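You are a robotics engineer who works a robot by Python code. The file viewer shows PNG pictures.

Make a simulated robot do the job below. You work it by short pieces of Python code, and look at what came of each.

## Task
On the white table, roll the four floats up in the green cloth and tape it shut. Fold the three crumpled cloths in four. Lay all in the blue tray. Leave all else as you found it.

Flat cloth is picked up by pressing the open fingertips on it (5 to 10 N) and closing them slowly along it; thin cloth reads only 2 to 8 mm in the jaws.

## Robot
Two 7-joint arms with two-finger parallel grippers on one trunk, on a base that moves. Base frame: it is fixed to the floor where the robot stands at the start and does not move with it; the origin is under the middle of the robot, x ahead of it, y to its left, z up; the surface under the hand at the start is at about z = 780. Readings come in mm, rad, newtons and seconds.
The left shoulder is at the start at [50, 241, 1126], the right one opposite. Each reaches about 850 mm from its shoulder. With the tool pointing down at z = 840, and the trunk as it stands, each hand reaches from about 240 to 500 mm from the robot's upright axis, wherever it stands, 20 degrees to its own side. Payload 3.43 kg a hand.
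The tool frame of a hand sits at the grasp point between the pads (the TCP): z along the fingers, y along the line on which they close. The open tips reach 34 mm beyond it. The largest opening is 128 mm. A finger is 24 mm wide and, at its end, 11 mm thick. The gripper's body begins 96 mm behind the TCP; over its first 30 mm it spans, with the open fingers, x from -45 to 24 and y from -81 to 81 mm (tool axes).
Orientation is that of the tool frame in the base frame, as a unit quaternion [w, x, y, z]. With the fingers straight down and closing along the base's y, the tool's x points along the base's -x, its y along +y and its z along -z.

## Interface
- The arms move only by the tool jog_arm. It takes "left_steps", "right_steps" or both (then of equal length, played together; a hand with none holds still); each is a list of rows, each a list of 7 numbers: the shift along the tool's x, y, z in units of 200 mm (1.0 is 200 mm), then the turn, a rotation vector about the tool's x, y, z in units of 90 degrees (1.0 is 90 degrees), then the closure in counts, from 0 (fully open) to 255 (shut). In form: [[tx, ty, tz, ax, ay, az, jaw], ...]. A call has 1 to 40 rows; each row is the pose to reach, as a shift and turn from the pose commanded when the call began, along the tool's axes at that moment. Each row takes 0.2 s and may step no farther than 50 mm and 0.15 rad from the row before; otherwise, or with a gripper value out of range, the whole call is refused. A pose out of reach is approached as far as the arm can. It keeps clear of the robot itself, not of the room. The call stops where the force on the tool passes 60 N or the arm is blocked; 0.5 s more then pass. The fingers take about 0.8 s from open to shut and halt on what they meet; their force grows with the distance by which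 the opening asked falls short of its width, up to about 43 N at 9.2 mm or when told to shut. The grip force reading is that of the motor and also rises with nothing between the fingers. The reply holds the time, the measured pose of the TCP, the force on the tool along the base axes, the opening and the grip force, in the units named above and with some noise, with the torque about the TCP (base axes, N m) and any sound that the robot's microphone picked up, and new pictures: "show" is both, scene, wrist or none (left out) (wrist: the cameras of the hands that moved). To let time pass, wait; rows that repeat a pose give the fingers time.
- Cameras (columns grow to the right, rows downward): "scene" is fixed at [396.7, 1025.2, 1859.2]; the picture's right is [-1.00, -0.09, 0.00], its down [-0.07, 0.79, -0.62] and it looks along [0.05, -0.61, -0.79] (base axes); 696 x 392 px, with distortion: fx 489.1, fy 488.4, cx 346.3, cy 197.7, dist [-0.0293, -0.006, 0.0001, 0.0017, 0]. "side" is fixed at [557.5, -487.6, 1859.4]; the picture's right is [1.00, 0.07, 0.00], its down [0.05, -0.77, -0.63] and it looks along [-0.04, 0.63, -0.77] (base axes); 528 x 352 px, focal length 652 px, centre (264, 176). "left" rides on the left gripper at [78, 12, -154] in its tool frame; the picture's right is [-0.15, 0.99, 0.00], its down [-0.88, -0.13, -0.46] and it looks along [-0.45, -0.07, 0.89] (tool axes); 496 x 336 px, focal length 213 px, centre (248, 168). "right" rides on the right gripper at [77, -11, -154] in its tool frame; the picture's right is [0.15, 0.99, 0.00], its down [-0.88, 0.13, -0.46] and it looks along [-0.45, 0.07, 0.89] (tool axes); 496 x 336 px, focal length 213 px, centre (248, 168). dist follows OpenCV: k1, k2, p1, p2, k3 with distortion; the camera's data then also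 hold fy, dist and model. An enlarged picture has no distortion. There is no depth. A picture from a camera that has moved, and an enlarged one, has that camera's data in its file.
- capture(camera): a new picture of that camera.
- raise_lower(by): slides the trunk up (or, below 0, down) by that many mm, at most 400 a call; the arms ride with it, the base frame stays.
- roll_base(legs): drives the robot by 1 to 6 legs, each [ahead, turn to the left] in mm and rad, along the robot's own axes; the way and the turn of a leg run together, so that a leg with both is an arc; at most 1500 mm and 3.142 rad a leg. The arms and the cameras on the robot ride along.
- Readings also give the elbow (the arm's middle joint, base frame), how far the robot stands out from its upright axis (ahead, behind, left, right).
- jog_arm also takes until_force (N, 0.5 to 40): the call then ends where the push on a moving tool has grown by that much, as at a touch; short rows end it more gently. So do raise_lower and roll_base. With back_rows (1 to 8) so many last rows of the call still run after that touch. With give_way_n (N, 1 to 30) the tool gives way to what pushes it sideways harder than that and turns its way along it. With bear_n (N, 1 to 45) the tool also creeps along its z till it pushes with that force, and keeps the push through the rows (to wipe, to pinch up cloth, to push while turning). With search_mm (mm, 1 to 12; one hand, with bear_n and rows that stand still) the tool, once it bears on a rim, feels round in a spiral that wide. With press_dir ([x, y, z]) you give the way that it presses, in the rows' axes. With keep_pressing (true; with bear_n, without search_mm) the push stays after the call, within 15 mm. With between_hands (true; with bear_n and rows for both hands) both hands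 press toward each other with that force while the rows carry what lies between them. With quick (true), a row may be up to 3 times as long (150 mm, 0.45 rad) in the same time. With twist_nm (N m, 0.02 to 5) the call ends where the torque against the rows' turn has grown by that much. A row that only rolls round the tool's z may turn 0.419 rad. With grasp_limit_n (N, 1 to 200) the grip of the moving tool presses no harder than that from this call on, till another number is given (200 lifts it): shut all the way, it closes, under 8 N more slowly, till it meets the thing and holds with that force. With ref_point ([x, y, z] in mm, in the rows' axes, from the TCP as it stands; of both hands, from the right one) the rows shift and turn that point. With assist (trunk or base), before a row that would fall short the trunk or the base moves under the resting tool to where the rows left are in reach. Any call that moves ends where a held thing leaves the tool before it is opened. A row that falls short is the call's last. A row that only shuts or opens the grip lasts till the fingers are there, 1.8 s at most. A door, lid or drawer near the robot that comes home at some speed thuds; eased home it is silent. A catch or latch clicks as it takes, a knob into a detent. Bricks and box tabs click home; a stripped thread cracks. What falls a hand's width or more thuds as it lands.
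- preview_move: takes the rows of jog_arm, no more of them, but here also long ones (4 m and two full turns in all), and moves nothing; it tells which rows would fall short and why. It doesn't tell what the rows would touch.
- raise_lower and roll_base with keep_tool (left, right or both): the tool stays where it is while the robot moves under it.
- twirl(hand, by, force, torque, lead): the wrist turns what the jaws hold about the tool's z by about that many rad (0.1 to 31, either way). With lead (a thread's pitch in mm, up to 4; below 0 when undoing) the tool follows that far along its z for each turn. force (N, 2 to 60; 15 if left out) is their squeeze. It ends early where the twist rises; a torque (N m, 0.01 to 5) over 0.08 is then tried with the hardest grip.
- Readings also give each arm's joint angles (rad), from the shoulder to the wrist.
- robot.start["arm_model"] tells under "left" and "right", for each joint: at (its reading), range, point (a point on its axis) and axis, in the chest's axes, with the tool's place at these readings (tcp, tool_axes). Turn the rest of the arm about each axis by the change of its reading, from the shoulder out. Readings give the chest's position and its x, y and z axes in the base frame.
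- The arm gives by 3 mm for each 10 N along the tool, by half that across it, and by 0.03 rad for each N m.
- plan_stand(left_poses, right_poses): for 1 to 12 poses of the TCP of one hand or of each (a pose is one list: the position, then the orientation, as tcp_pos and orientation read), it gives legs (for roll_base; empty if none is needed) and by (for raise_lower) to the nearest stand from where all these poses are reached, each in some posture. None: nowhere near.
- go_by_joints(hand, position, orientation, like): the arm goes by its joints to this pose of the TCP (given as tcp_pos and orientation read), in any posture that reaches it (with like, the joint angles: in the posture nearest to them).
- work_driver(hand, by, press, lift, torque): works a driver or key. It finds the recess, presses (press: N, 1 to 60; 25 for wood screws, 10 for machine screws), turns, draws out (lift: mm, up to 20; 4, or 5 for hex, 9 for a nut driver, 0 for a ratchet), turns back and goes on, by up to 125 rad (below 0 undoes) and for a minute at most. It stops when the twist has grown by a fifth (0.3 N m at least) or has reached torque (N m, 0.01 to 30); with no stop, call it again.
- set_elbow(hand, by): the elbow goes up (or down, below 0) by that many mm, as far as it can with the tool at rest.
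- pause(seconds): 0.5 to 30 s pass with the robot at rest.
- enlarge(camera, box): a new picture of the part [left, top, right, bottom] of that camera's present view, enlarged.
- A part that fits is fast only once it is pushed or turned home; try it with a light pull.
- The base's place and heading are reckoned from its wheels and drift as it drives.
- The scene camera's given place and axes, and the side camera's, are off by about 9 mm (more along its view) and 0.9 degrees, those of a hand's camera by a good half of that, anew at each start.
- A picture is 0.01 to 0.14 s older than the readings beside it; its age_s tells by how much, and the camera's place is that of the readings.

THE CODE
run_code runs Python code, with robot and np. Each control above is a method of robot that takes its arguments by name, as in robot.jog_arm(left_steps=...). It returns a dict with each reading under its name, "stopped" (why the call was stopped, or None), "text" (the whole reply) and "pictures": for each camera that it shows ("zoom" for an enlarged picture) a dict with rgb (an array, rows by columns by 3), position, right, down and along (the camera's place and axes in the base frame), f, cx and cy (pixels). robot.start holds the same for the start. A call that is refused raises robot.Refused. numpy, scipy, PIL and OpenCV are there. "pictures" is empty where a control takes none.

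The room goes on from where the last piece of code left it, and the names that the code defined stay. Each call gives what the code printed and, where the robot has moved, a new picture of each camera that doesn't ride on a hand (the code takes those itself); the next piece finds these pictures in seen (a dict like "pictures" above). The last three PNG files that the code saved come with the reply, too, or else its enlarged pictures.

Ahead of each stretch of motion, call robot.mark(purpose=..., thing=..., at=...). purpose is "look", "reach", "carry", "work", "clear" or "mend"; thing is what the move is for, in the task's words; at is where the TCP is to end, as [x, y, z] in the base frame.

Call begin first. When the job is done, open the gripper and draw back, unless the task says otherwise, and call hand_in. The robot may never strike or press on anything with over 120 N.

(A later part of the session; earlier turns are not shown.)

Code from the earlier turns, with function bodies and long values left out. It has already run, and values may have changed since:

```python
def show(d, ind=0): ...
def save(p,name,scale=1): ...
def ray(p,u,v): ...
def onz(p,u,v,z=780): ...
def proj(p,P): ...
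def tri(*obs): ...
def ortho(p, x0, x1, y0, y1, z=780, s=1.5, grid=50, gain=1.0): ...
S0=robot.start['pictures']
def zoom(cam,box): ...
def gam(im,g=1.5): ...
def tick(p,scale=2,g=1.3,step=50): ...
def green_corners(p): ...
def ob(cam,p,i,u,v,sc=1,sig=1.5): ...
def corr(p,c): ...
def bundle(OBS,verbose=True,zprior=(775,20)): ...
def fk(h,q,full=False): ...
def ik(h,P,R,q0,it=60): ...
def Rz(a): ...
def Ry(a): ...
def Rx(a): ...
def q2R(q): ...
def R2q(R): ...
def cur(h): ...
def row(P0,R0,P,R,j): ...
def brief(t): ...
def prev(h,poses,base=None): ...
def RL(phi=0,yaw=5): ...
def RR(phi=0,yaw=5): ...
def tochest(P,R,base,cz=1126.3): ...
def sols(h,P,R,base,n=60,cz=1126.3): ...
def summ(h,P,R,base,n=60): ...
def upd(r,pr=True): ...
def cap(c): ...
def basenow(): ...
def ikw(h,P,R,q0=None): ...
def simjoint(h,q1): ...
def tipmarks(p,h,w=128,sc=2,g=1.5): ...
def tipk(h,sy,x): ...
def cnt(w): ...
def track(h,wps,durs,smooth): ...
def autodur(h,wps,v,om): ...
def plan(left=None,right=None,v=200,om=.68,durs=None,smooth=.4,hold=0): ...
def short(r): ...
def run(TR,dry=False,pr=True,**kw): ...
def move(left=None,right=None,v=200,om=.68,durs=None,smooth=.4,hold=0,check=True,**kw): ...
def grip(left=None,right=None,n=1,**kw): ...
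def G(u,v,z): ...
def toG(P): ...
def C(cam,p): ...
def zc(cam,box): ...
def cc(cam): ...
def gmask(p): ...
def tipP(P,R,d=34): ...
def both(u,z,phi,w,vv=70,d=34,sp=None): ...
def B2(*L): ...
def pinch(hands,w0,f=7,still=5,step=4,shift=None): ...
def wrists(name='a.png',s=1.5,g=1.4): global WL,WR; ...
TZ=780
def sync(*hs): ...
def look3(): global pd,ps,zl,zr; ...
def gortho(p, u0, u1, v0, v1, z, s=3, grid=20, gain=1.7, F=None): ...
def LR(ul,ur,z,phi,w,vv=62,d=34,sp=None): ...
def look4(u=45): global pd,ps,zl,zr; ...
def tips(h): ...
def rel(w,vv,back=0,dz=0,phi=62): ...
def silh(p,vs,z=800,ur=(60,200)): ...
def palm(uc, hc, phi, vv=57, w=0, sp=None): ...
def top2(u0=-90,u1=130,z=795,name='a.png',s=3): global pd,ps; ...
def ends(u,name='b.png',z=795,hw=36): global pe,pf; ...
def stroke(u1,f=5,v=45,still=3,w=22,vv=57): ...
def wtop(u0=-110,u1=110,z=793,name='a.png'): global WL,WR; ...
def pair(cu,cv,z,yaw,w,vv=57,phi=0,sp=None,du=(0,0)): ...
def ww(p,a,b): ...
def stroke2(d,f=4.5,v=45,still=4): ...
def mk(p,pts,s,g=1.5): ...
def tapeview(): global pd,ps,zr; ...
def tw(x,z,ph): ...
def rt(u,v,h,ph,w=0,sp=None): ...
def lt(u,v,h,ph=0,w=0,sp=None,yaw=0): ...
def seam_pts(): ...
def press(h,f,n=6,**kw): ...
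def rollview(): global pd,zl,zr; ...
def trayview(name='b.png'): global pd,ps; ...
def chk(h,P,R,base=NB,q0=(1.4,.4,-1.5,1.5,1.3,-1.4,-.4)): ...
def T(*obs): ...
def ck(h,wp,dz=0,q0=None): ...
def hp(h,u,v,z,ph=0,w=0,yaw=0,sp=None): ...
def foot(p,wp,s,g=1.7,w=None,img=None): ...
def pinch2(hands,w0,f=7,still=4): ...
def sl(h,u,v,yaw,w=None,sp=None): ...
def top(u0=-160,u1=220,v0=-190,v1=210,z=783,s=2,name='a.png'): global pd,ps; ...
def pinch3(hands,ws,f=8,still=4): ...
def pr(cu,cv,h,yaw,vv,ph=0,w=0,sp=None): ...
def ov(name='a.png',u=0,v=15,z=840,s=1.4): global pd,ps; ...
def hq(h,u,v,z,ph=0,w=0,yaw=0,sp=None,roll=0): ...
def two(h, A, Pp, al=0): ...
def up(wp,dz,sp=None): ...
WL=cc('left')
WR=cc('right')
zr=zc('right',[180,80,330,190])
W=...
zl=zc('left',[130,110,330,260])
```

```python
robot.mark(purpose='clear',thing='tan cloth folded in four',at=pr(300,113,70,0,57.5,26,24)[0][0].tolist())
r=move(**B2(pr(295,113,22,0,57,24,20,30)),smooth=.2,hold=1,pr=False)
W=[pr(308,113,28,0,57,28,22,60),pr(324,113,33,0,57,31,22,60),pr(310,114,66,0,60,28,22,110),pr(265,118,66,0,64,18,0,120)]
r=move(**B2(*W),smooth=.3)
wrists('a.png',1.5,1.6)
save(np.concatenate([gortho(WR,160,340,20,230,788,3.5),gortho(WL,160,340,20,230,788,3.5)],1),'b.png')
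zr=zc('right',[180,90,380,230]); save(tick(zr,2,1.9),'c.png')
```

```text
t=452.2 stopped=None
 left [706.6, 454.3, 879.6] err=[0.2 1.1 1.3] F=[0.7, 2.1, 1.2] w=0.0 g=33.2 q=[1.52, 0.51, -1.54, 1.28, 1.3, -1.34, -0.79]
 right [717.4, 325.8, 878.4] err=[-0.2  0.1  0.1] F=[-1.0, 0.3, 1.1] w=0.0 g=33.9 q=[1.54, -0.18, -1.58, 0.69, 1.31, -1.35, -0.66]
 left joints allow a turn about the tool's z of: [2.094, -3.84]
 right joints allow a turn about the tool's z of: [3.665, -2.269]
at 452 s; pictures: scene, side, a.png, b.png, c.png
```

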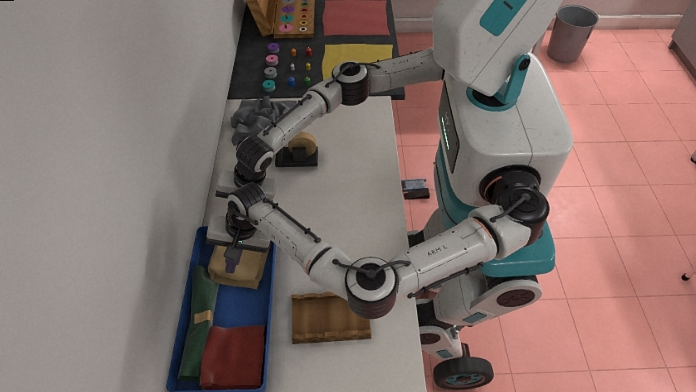

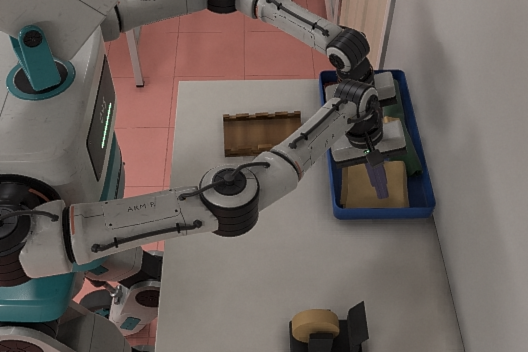

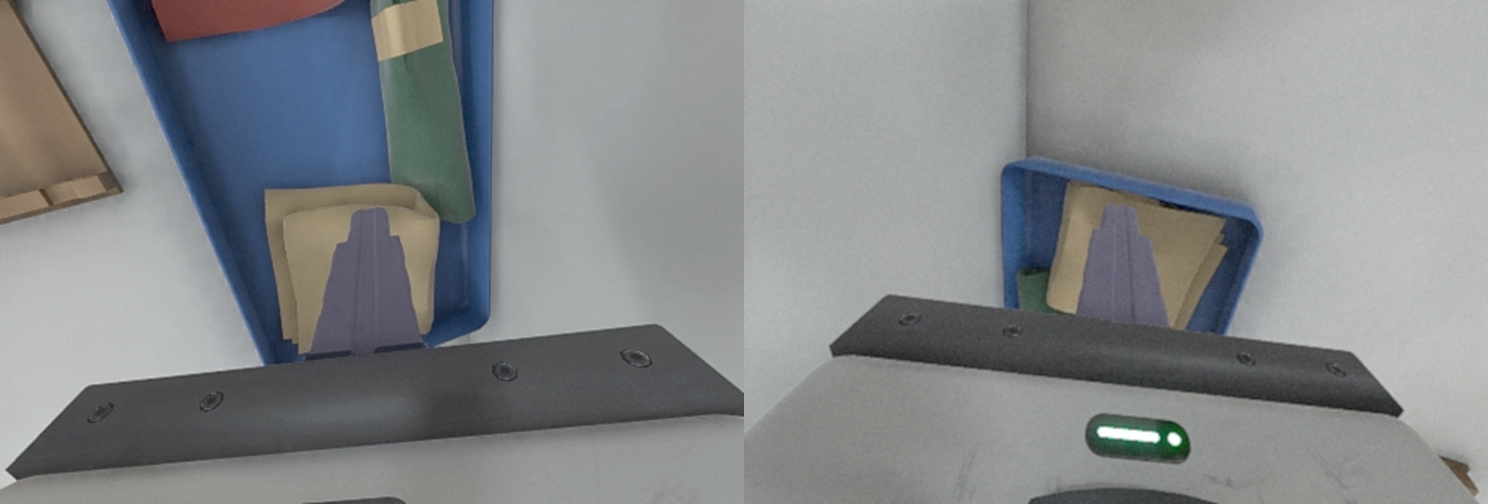

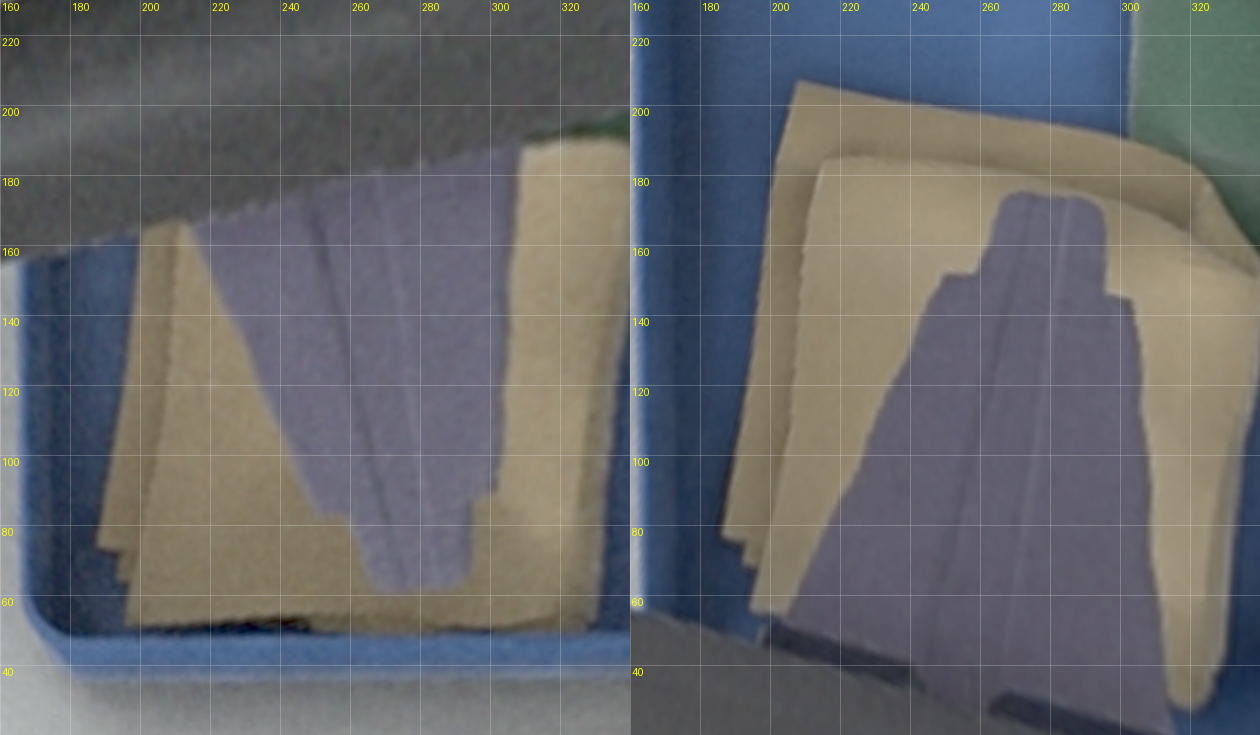

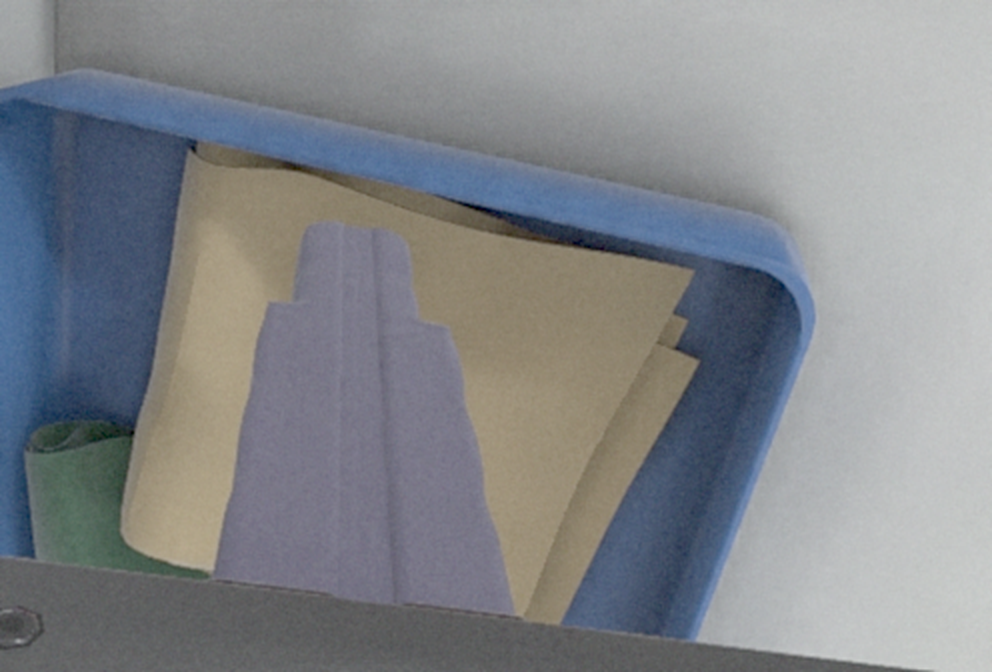

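```python
pg=zc('scene',[222,88,322,160]); save(tick(pg,2,1.9),'a.png')
save(gortho(pg,60,390,-540,-190,782,3),'b.png')
print([ (k,type(v)) for k,v in S0.items()])
```

```text
[('scene', <class 'dict'>), ('right', <class 'dict'>), ('left', <class 'dict'>), ('side', <class 'dict'>)]
at 452 s; pictures: a.png, b.png
```

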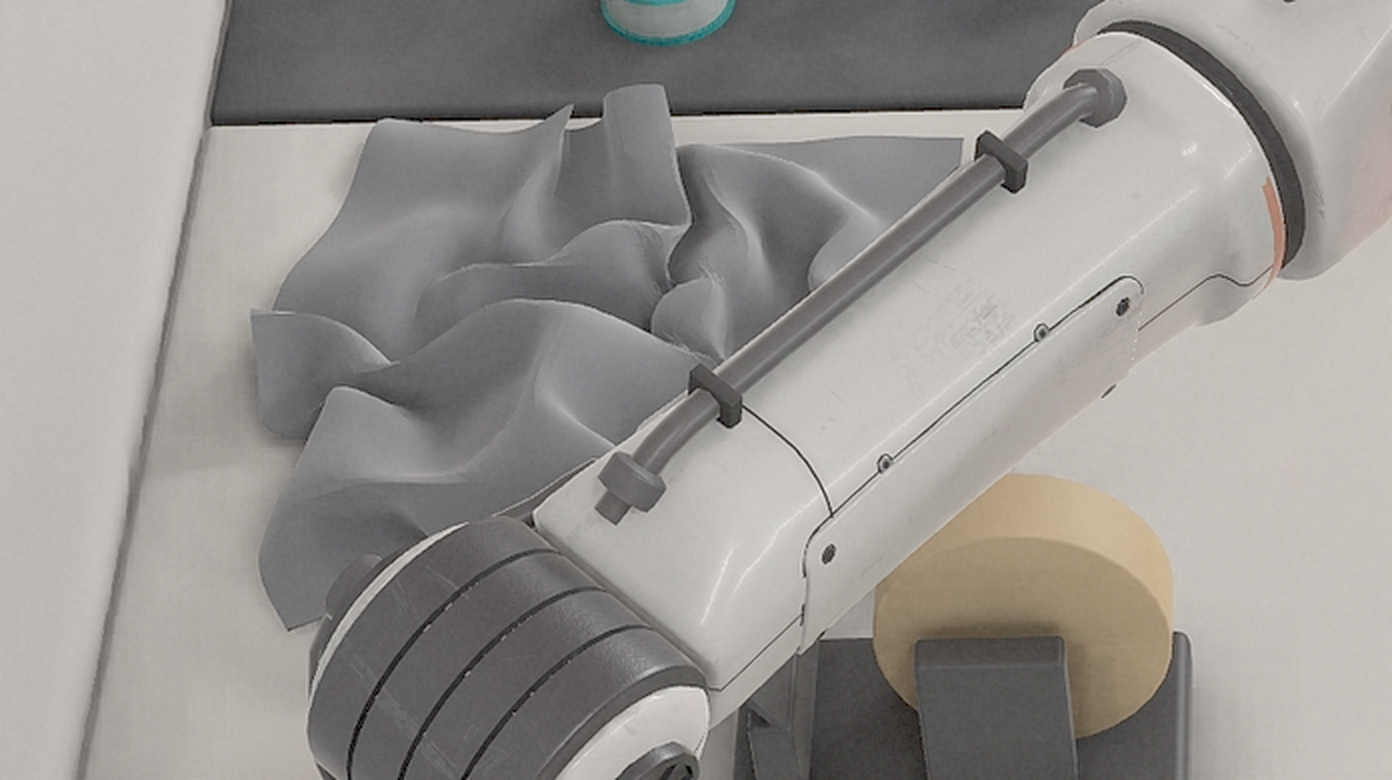

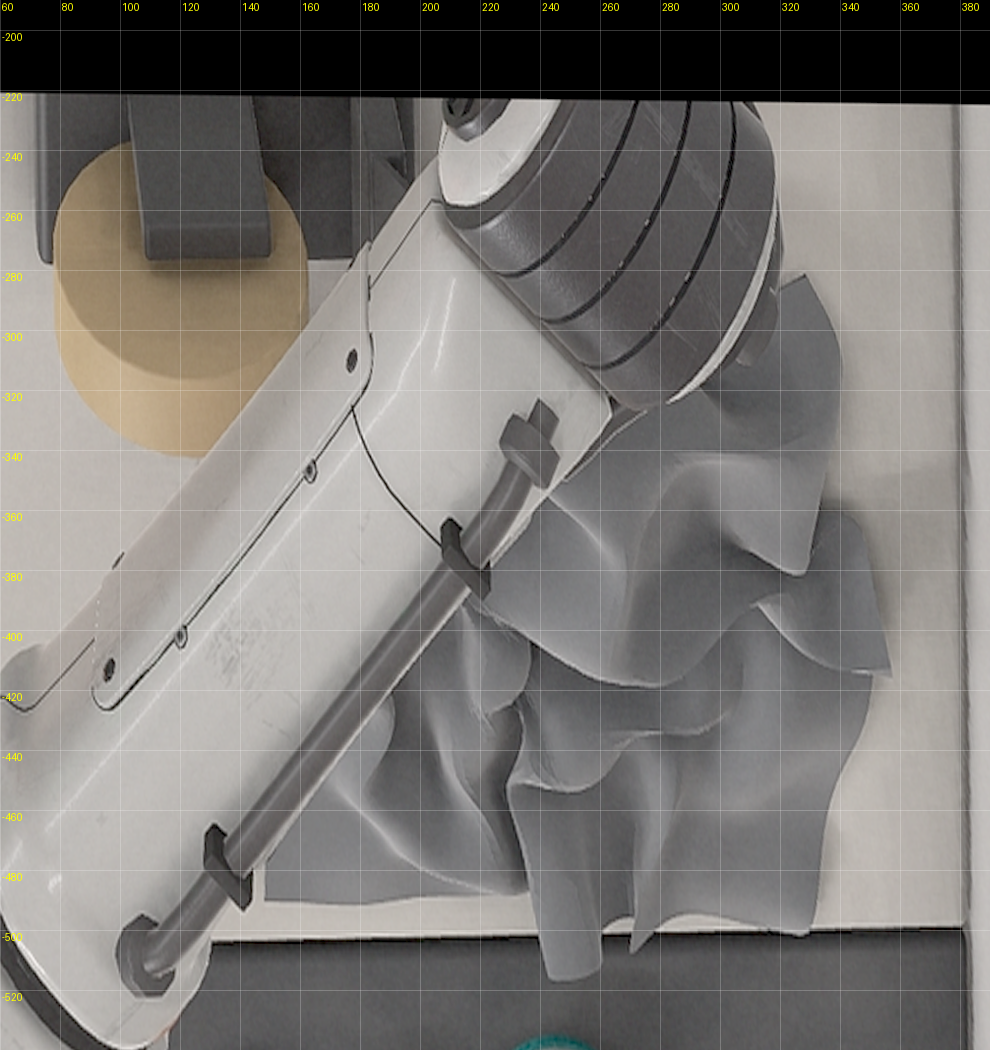

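```python
Rr=[hq('right',235,20,120,14,0,0),hq('right',170,-200,150,4,20,0),hq('right',125,-360,130,0,40,0),hq('right',120,-400,105,0,40,0)]
L=[hq('left',263,176,62,15,0,0),hq('left',262,168,45,12,0,0),hq('left',262,164,28,10,0,0),hq('left',262,164,13,10,0,0)]
robot.mark(purpose='reach',thing='tan pack in the tray, and near edge of the grey crumpled cloth',at=L[-1][0].tolist())
r=move(left=L,right=Rr,v=230,pr=False)
r=press('left',6,n=4,pr=False); z=tips('left')[2]-TZ; print(z)
robot.mark(purpose='carry',thing='tan cloth folded in four, along the blue tray',at=hq('left',238,274,z,10,0,6)[0].tolist())
r=move(left=[hq('left',242,178,z,10,0,5,50),hq('left',238,272,z,10,0,6,80)],bear_n=6)
trayview(); WR=cc('right'); save(tick(WR,2,1.7),'a.png')
pg=zc('scene',[222,88,322,160]); save(tick(pg,2,1.9),'c.png')
```

```text
10.258338625556007
t=459.0 stopped=None
 left [676.8, 539.6, 822.4] err=[0. 0. 0.] F=[1.9, -0.5, 7.2] w=0.0 g=33.8 q=[1.4, 0.64, -1.49, 1.2, 1.36, -1.35, -0.91]
 right [623.4, -138.6, 919.5] err=[ 0.3 -0.3  0.5] F=[0.1, 0.5, 1.5] w=40.0 g=0.1 q=[1.59, 1.09, -1.49, 1.51, 1.57, -1.67, -1.13]
 left joints allow a turn about the tool's z of: [2.094, -4.014]
at 459 s; pictures: scene, side, b.png, a.png, c.png
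```

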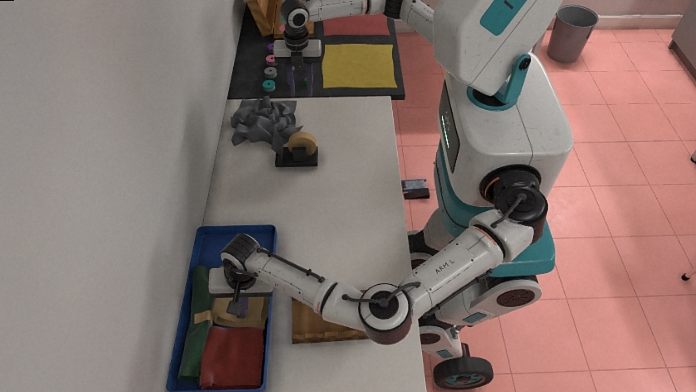

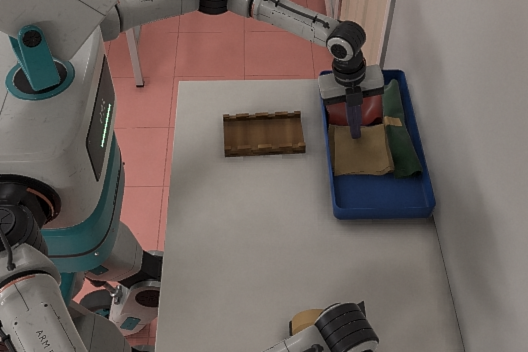

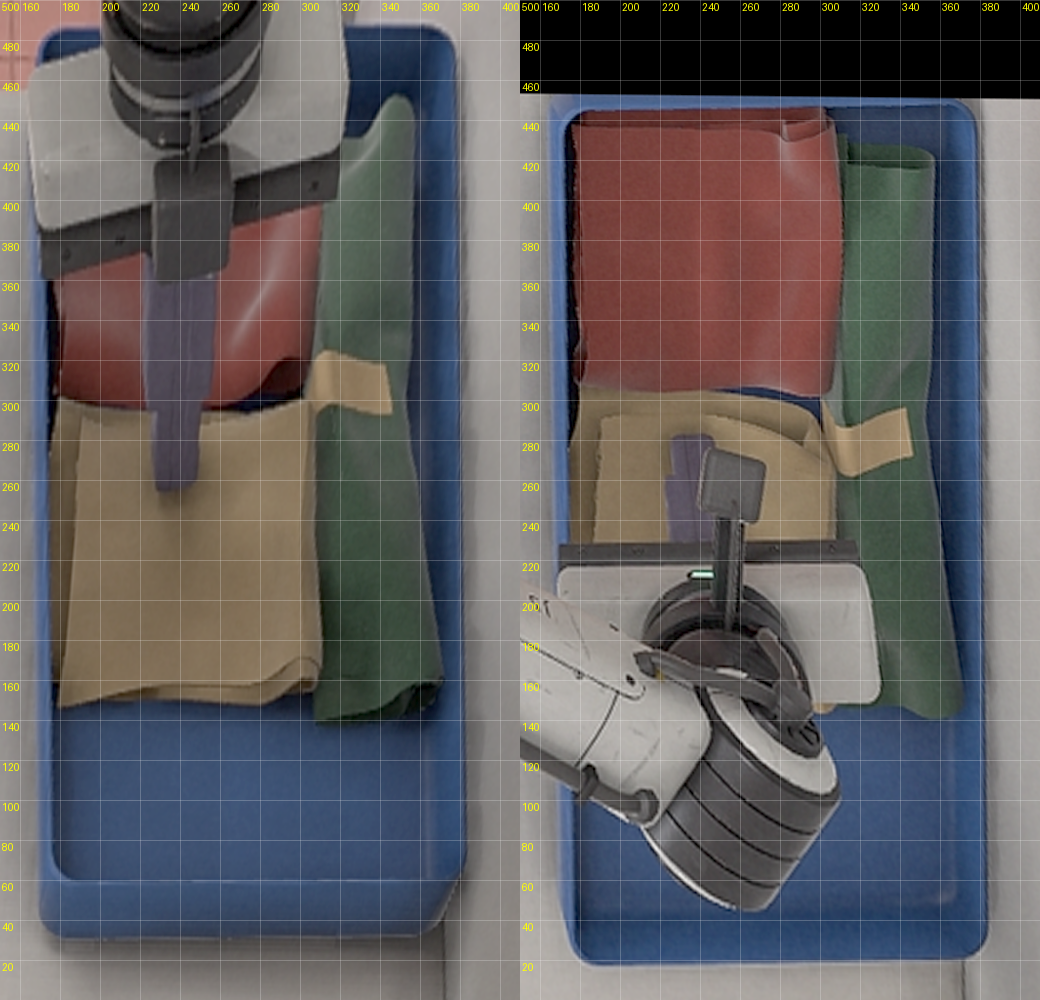

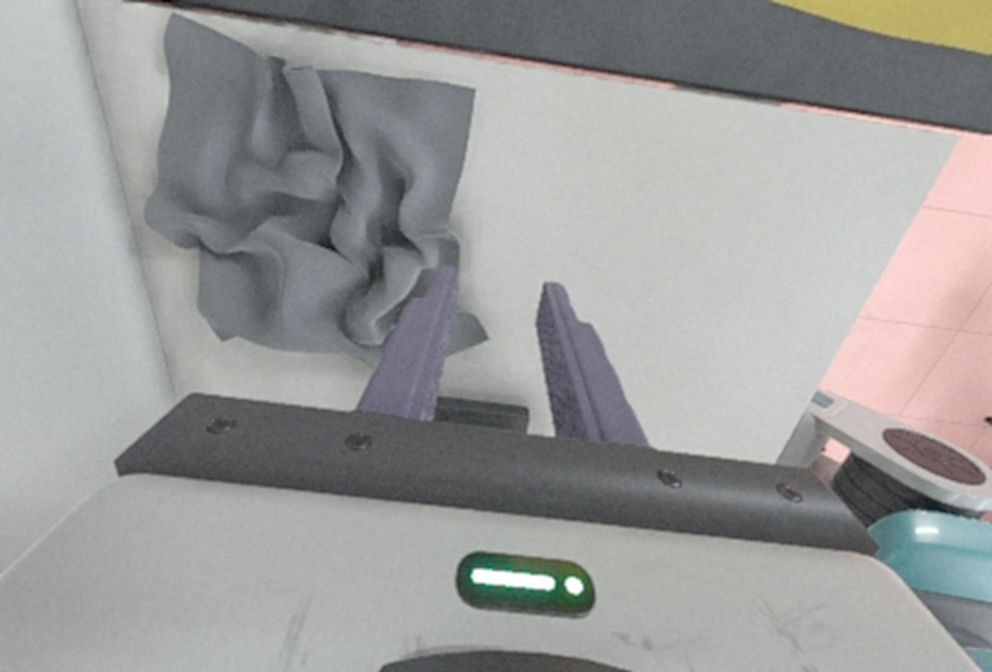

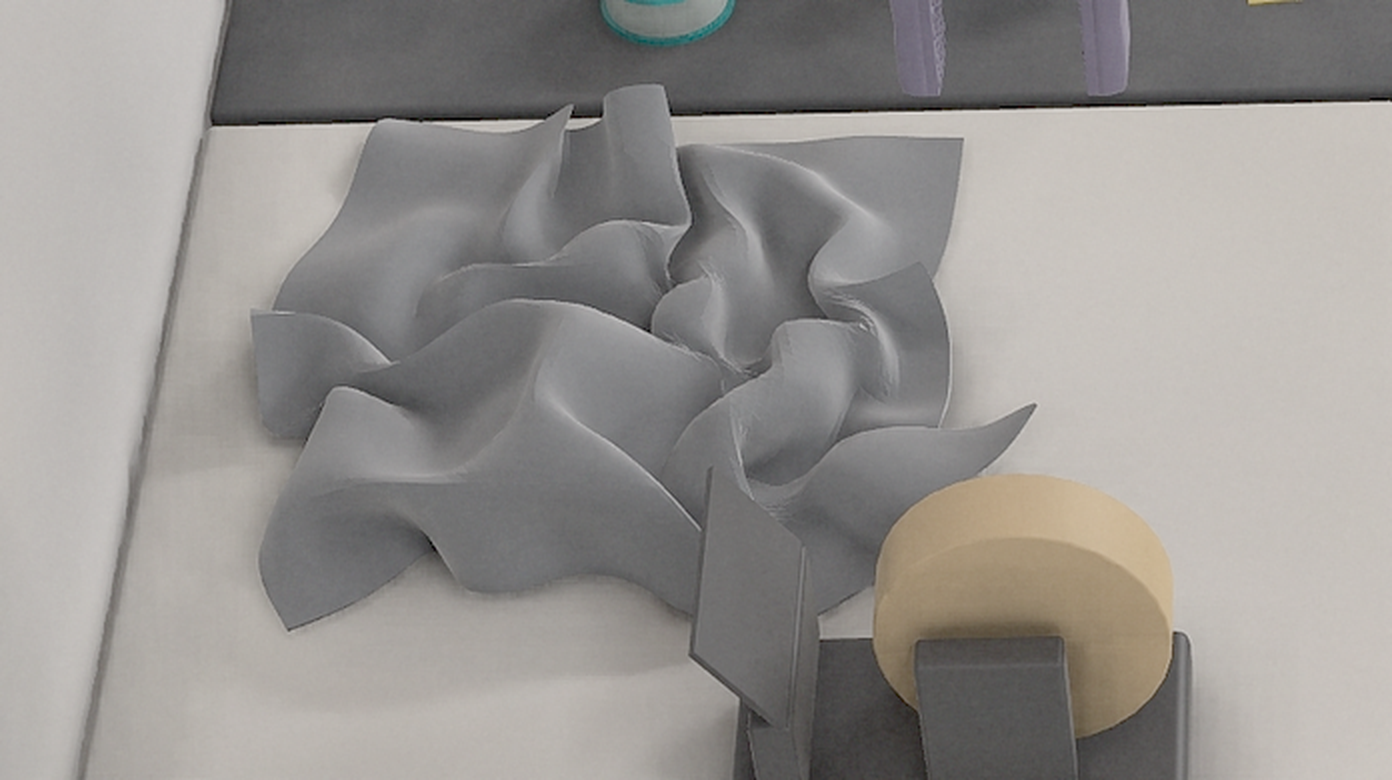

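```python
print('NL',T((pg,1035,405),(WR,488,338)),'NR',T((pg,963,138),(WR,476,90)),'FR',T((pg,380,121),(WR,172,15)),'FL',T((pg,289,630),(WR,222,340)))
L=[hq('left',238,272,45,10,0,6,110),hq('left',190,240,100,6,0,-10,200),hq('left',120,170,110,0,0,-40,200)]
Rr=[hq('right',128,-401,100,0,60,12),hq('right',148,-403,85,0,110,50),hq('right',163,-403,70,0,126,88)]
print(ck('right',Rr[-1],q0=(1.5,1,-1.5,1.4,1.5,-1.5,-2.5)))
robot.mark(purpose='reach',thing='near edge of the grey crumpled cloth',at=Rr[-1][0].tolist())
r=move(left=L,right=Rr,om=.72); sync('left')
WR=cc('right'); zr=zc('right',[130,100,370,260]); save(foot(zr,hq('right',163,-403,2,0,126,88),2),'a.png')
pg=zc('scene',[222,88,322,160]); save(foot(pg,hq('right',163,-403,2,0,126,88),2,1.9),'c.png'); trayview()
```

```text
NL (array([ 118.4, -339.7,   31.6]), [1.0, 1.0]) NR (array([ 149. , -492.6,    0.1]), [0.3, 0.3]) FR (array([ 329.9, -504.3,   -1.2]), [0.2, 0.2]) FL (array([ 330.7, -287.2,   -2.7]), [1.0, 1.0])
r e=0.000 m=0.24 q=[1.53, 0.95, -1.51, 1.29, 1.54, -1.59, -2.76]
t=461.9 stopped=None
 left [574.7, 429.8, 921.5] err=[ 1.2  0.3 -2.5] F=[1.8, 1.0, 2.0] w=0.0 g=33.2 q=[1.56, 0.61, -1.45, 1.58, 1.57, -1.69, -1.31]
 right [667.3, -137.6, 884.4] err=[ 1.1 -0.1  0.4] F=[-2.1, 1.5, 2.1] w=125.8 g=0.2 q=[1.53, 0.95, -1.51, 1.28, 1.54, -1.59, -2.77]
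 left joints allow a turn about the tool's z of: [1.571, -4.189]
 right joints allow a turn about the tool's z of: [5.76, -0.175]
at 462 s; pictures: scene, side, a.png, c.png, b.png
```

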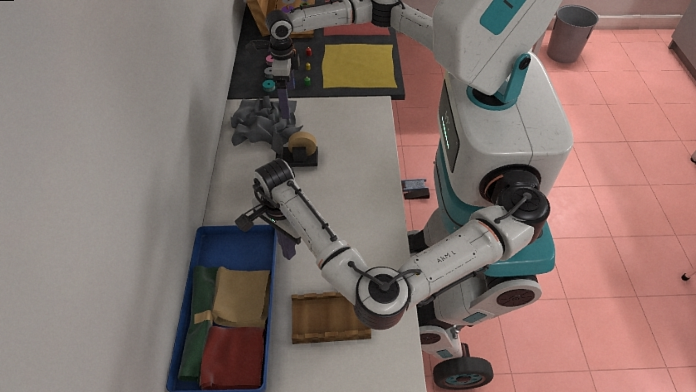

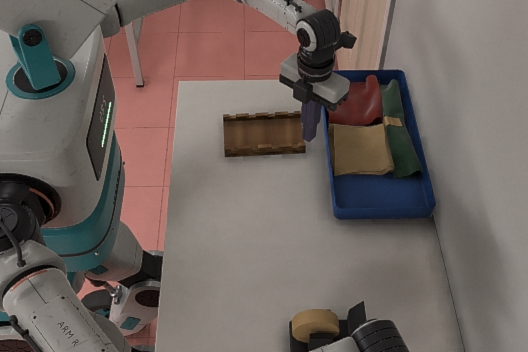

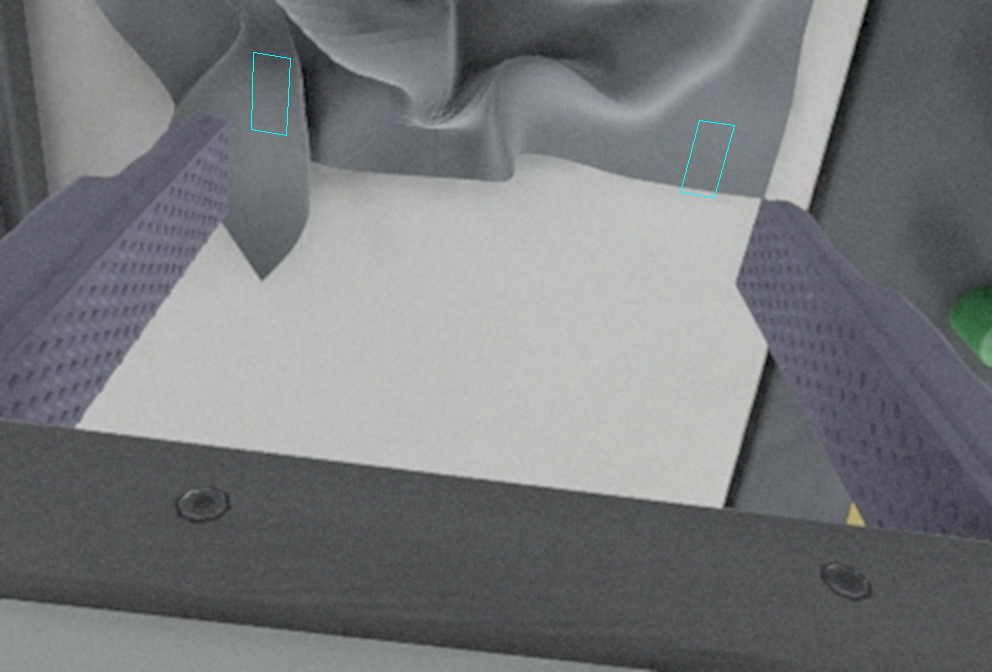

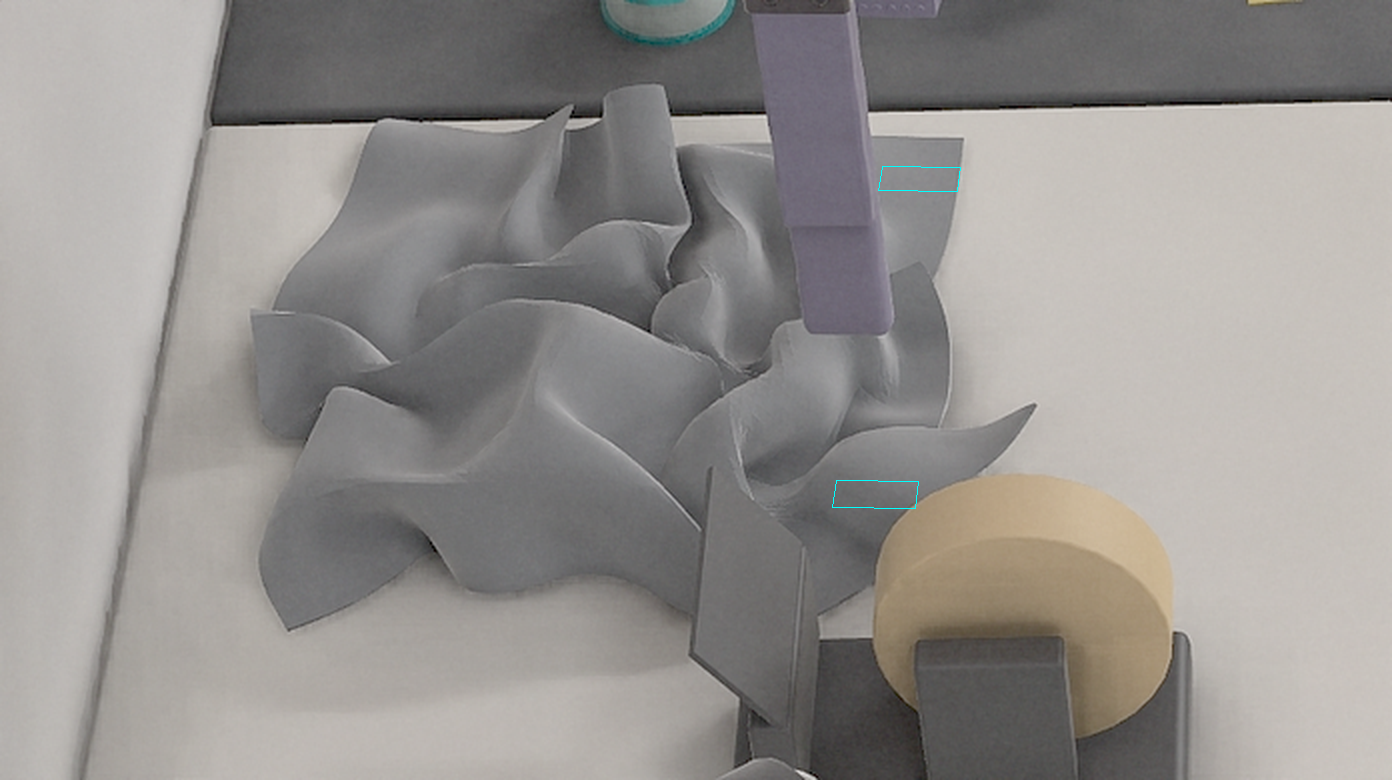

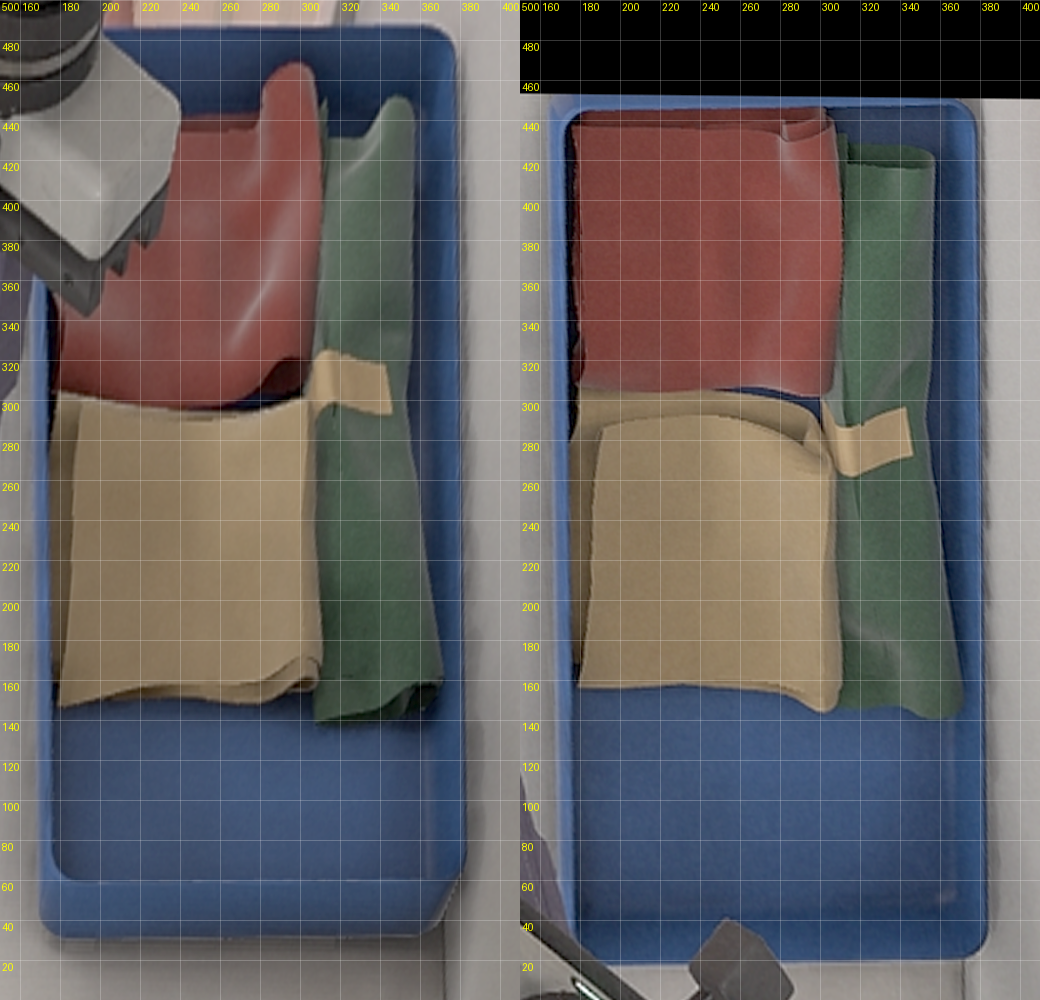

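```python
robot.mark(purpose='reach',thing='near edge of the grey crumpled cloth',at=hq('right',165,-390,2,0,126,88)[0].tolist())
r=move(right=[hq('right',165,-390,38,0,126,88,110),hq('right',165,-390,3,0,126,88,70)],smooth=.3,pr=False)
r=press('right',8,n=4); z=tips('right')[2]-TZ
Rr=[hq('right',110,-388,z,0,126,88),hq('right',20,-380,z,0,126,80),hq('right',-40,-352,z,0,126,58)]
robot.mark(purpose='carry',thing='grey cloth: slide it round the dispenser to the free area',at=Rr[-1][0].tolist())
r=move(right=Rr,v=110,bear_n=8)
WR=cc('right'); save(tick(WR,2,1.7),'a.png')
pg=zc('scene',[222,80,400,180]); save(gortho(pg,-180,390,-560,-190,782,2.4),'c.png')
```

```text
t=464.6 stopped=None
 left [574.6, 430.4, 921.2] err=[-0.1  0.6 -0.3] F=[2.2, 0.6, 0.6] w=0.0 g=33.1 q=[1.56, 0.61, -1.45, 1.57, 1.57, -1.69, -1.31]
 right [668.2, -124.7, 817.3] err=[0. 0. 0.] F=[-1.4, -0.2, 6.6] w=125.8 g=0.1 q=[1.4, 0.92, -1.52, 1.26, 1.5, -1.45, -2.75]
 left_mean force: [2.21, 0.55, 0.63]
 right_mean force: [-1.71, -0.09, 5.81]
 right joints allow a turn about the tool's z of: [5.76, -0.175]
t=467.6 stopped=None
 left [574.7, 430.5, 921.3] err=[ 0.   0.7 -0.2] F=[2.2, 0.8, 0.6] w=0.0 g=33.6 q=[1.56, 0.61, -1.45, 1.57, 1.57, -1.69, -1.31]
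 right [460.3, -104.4, 816.9] err=[0. 0. 0.] F=[1.8, -0.7, 7.5] w=125.8 g=0.1 q=[1.25, 1.44, -1.5, 2.22, 1.38, -1.4, -1.78]
 right joints allow a turn about the tool's z of: [4.712, -1.222]
at 468 s; pictures: scene, side, a.png, c.png
```

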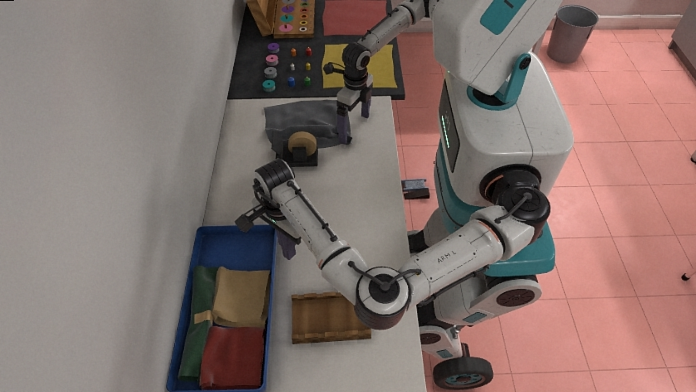

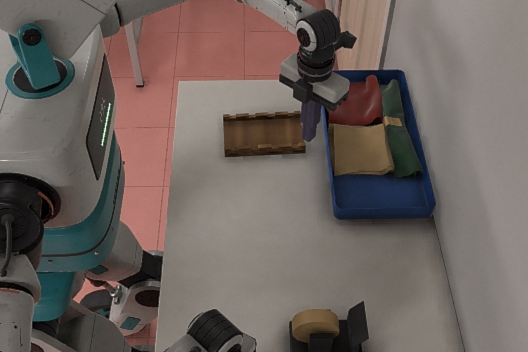

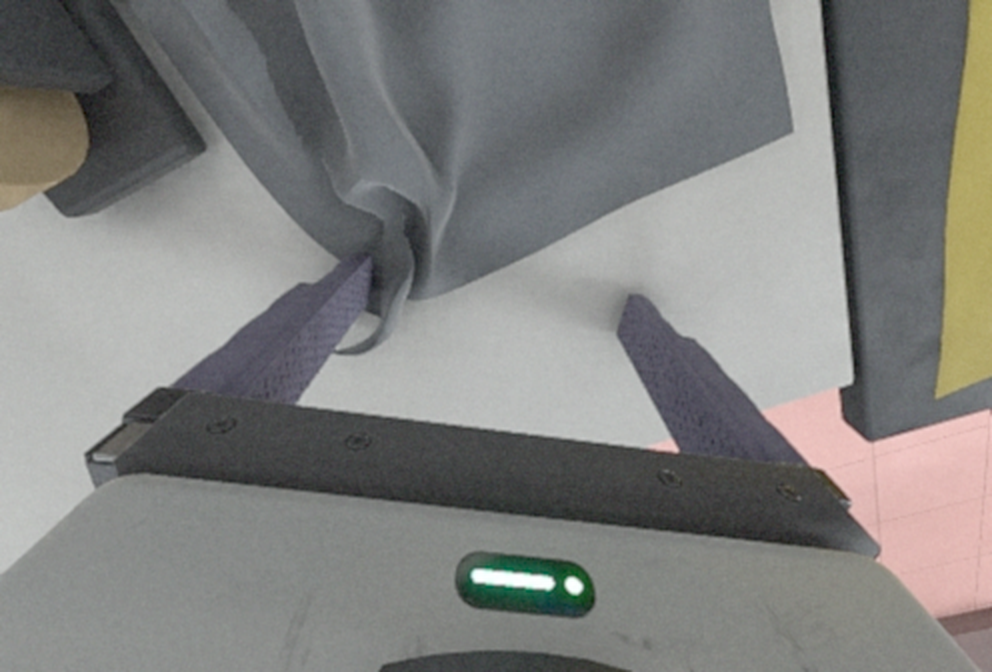

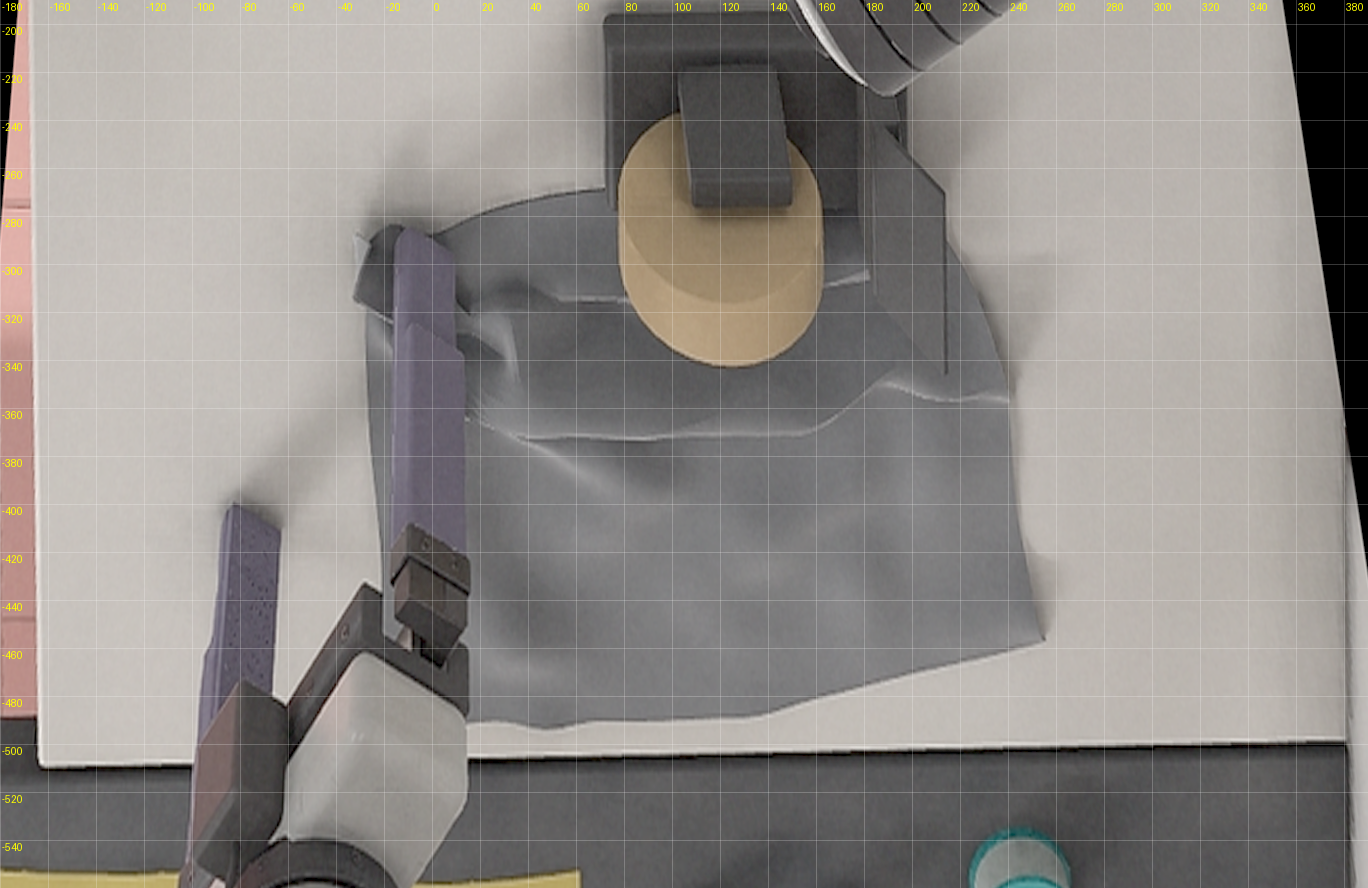

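```python
P,R=cur('right'); f1=toG(P+R@[0,68.4,34]); f2=toG(P+R@[0,-68.4,34]); print(f1,f2)
Lf=f1 if f1[1]>f2[1] else f2; Lp=(Lf[0],Lf[1],4.2)
def arm(th,hh): return (Lp[0]-137*np.cos(np.radians(th)),Lp[1]-137*np.sin(np.radians(th)),hh)
Rr=[two('right',arm(62,9),Lp),two('right',arm(76,11),Lp),two('right',arm(90,10),Lp),two('right',arm(90,1.2),Lp)]
robot.mark(purpose='mend',thing='grey cloth: second fingertip back on its edge',at=Rr[-1][0].tolist())
r=move(right=Rr,durs=[.3,.4,.4,.5],smooth=.2,hold=2,bear_n=9)
WR=cc('right'); save(tick(WR,2,1.7),'a.png'); print(r['right_wrist_torque'] if 'right_wrist_torque' in r else [k for k in r if 'torque' in k])
```

```text
[ -74.88 -410.13  782.38] [  -2.53 -294.03  783.43]
t=469.9 stopped=None
 left [574.7, 430.7, 921.1] err=[ 0.   0.9 -0.4] F=[1.6, 0.5, 0.8] w=0.0 g=33.1 q=[1.56, 0.61, -1.45, 1.57, 1.57, -1.69, -1.31]
 right [497.0, -111.9, 817.0] err=[0. 0. 0.] F=[-0.8, 2.1, 7.9] w=125.8 g=0.1 q=[1.26, 1.36, -1.47, 2.05, 1.44, -1.43, -2.44]
 left_mean force: [1.55, 0.58, 0.85]
 right_mean force: [-0.82, 1.87, 9.58]
 right joints allow a turn about the tool's z of: [5.411, -0.524]
[-0.08, -0.12, -0.01]
at 470 s; pictures: scene, side, a.png
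```

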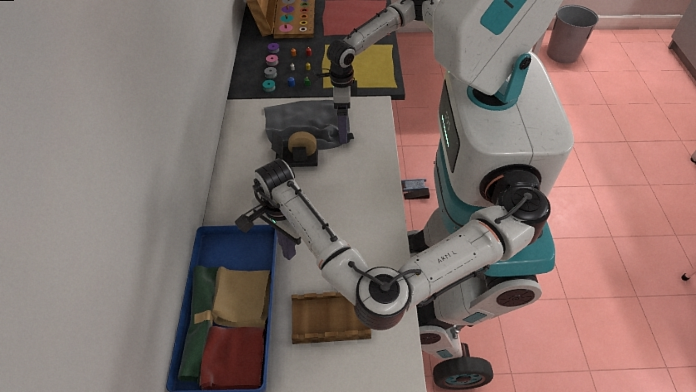

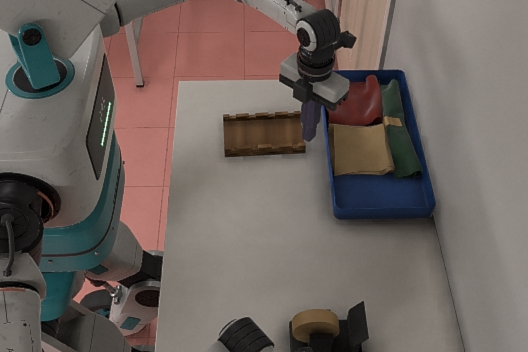

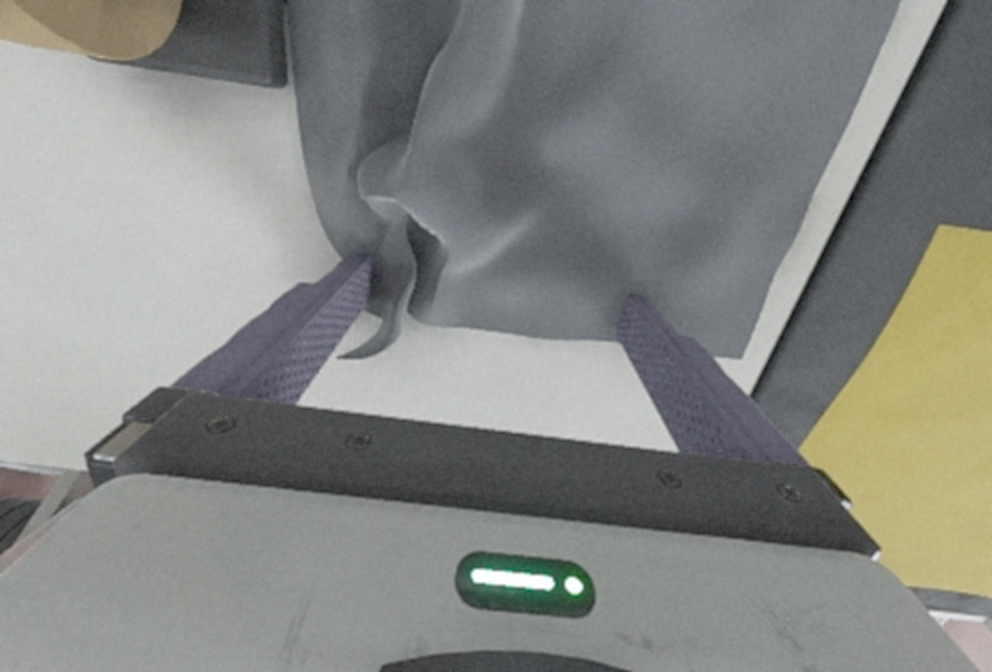

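```python
def cw(cu,cv,th):
    d=68.5*np.array([np.cos(np.radians(th)),np.sin(np.radians(th))])
    return two('right',(cu-d[0],cv-d[1],1.4),(cu+d[0],cv+d[1],4.4))
Rr=[cw(-62,-352,82),cw(-74,-308,52),cw(-62,-250,24),cw(-50,-190,8)]
robot.mark(purpose='carry',thing='grey cloth: slide it round the dispenser to the free area',at=Rr[-1][0].tolist())
r=move(right=Rr,v=100,bear_n=9); print(r['right_wrist_torque'])
WR=cc('right'); save(tick(WR,2,1.7),'a.png')
pg=zc('scene',[240,85,420,190]); save(gortho(pg,-200,300,-540,-140,782,2.4),'c.png')
```

```text
t=473.5 stopped=None
 left [574.7, 430.4, 921.3] err=[ 0.   0.6 -0.2] F=[1.1, 1.1, 0.7] w=0.0 g=33.1 q=[1.56, 0.61, -1.45, 1.57, 1.57, -1.69, -1.31]
 right [433.9, 54.3, 816.9] err=[0. 0. 0.] F=[-0.1, -2.0, 9.0] w=126.0 g=1.0 q=[1.17, 0.93, -1.41, 2.31, 1.27, -1.61, -0.35]
 right joints allow a turn about the tool's z of: [3.491, -2.618]
[-0.11, 0.3, 0.16]
at 474 s; pictures: scene, side, a.png, c.png
```

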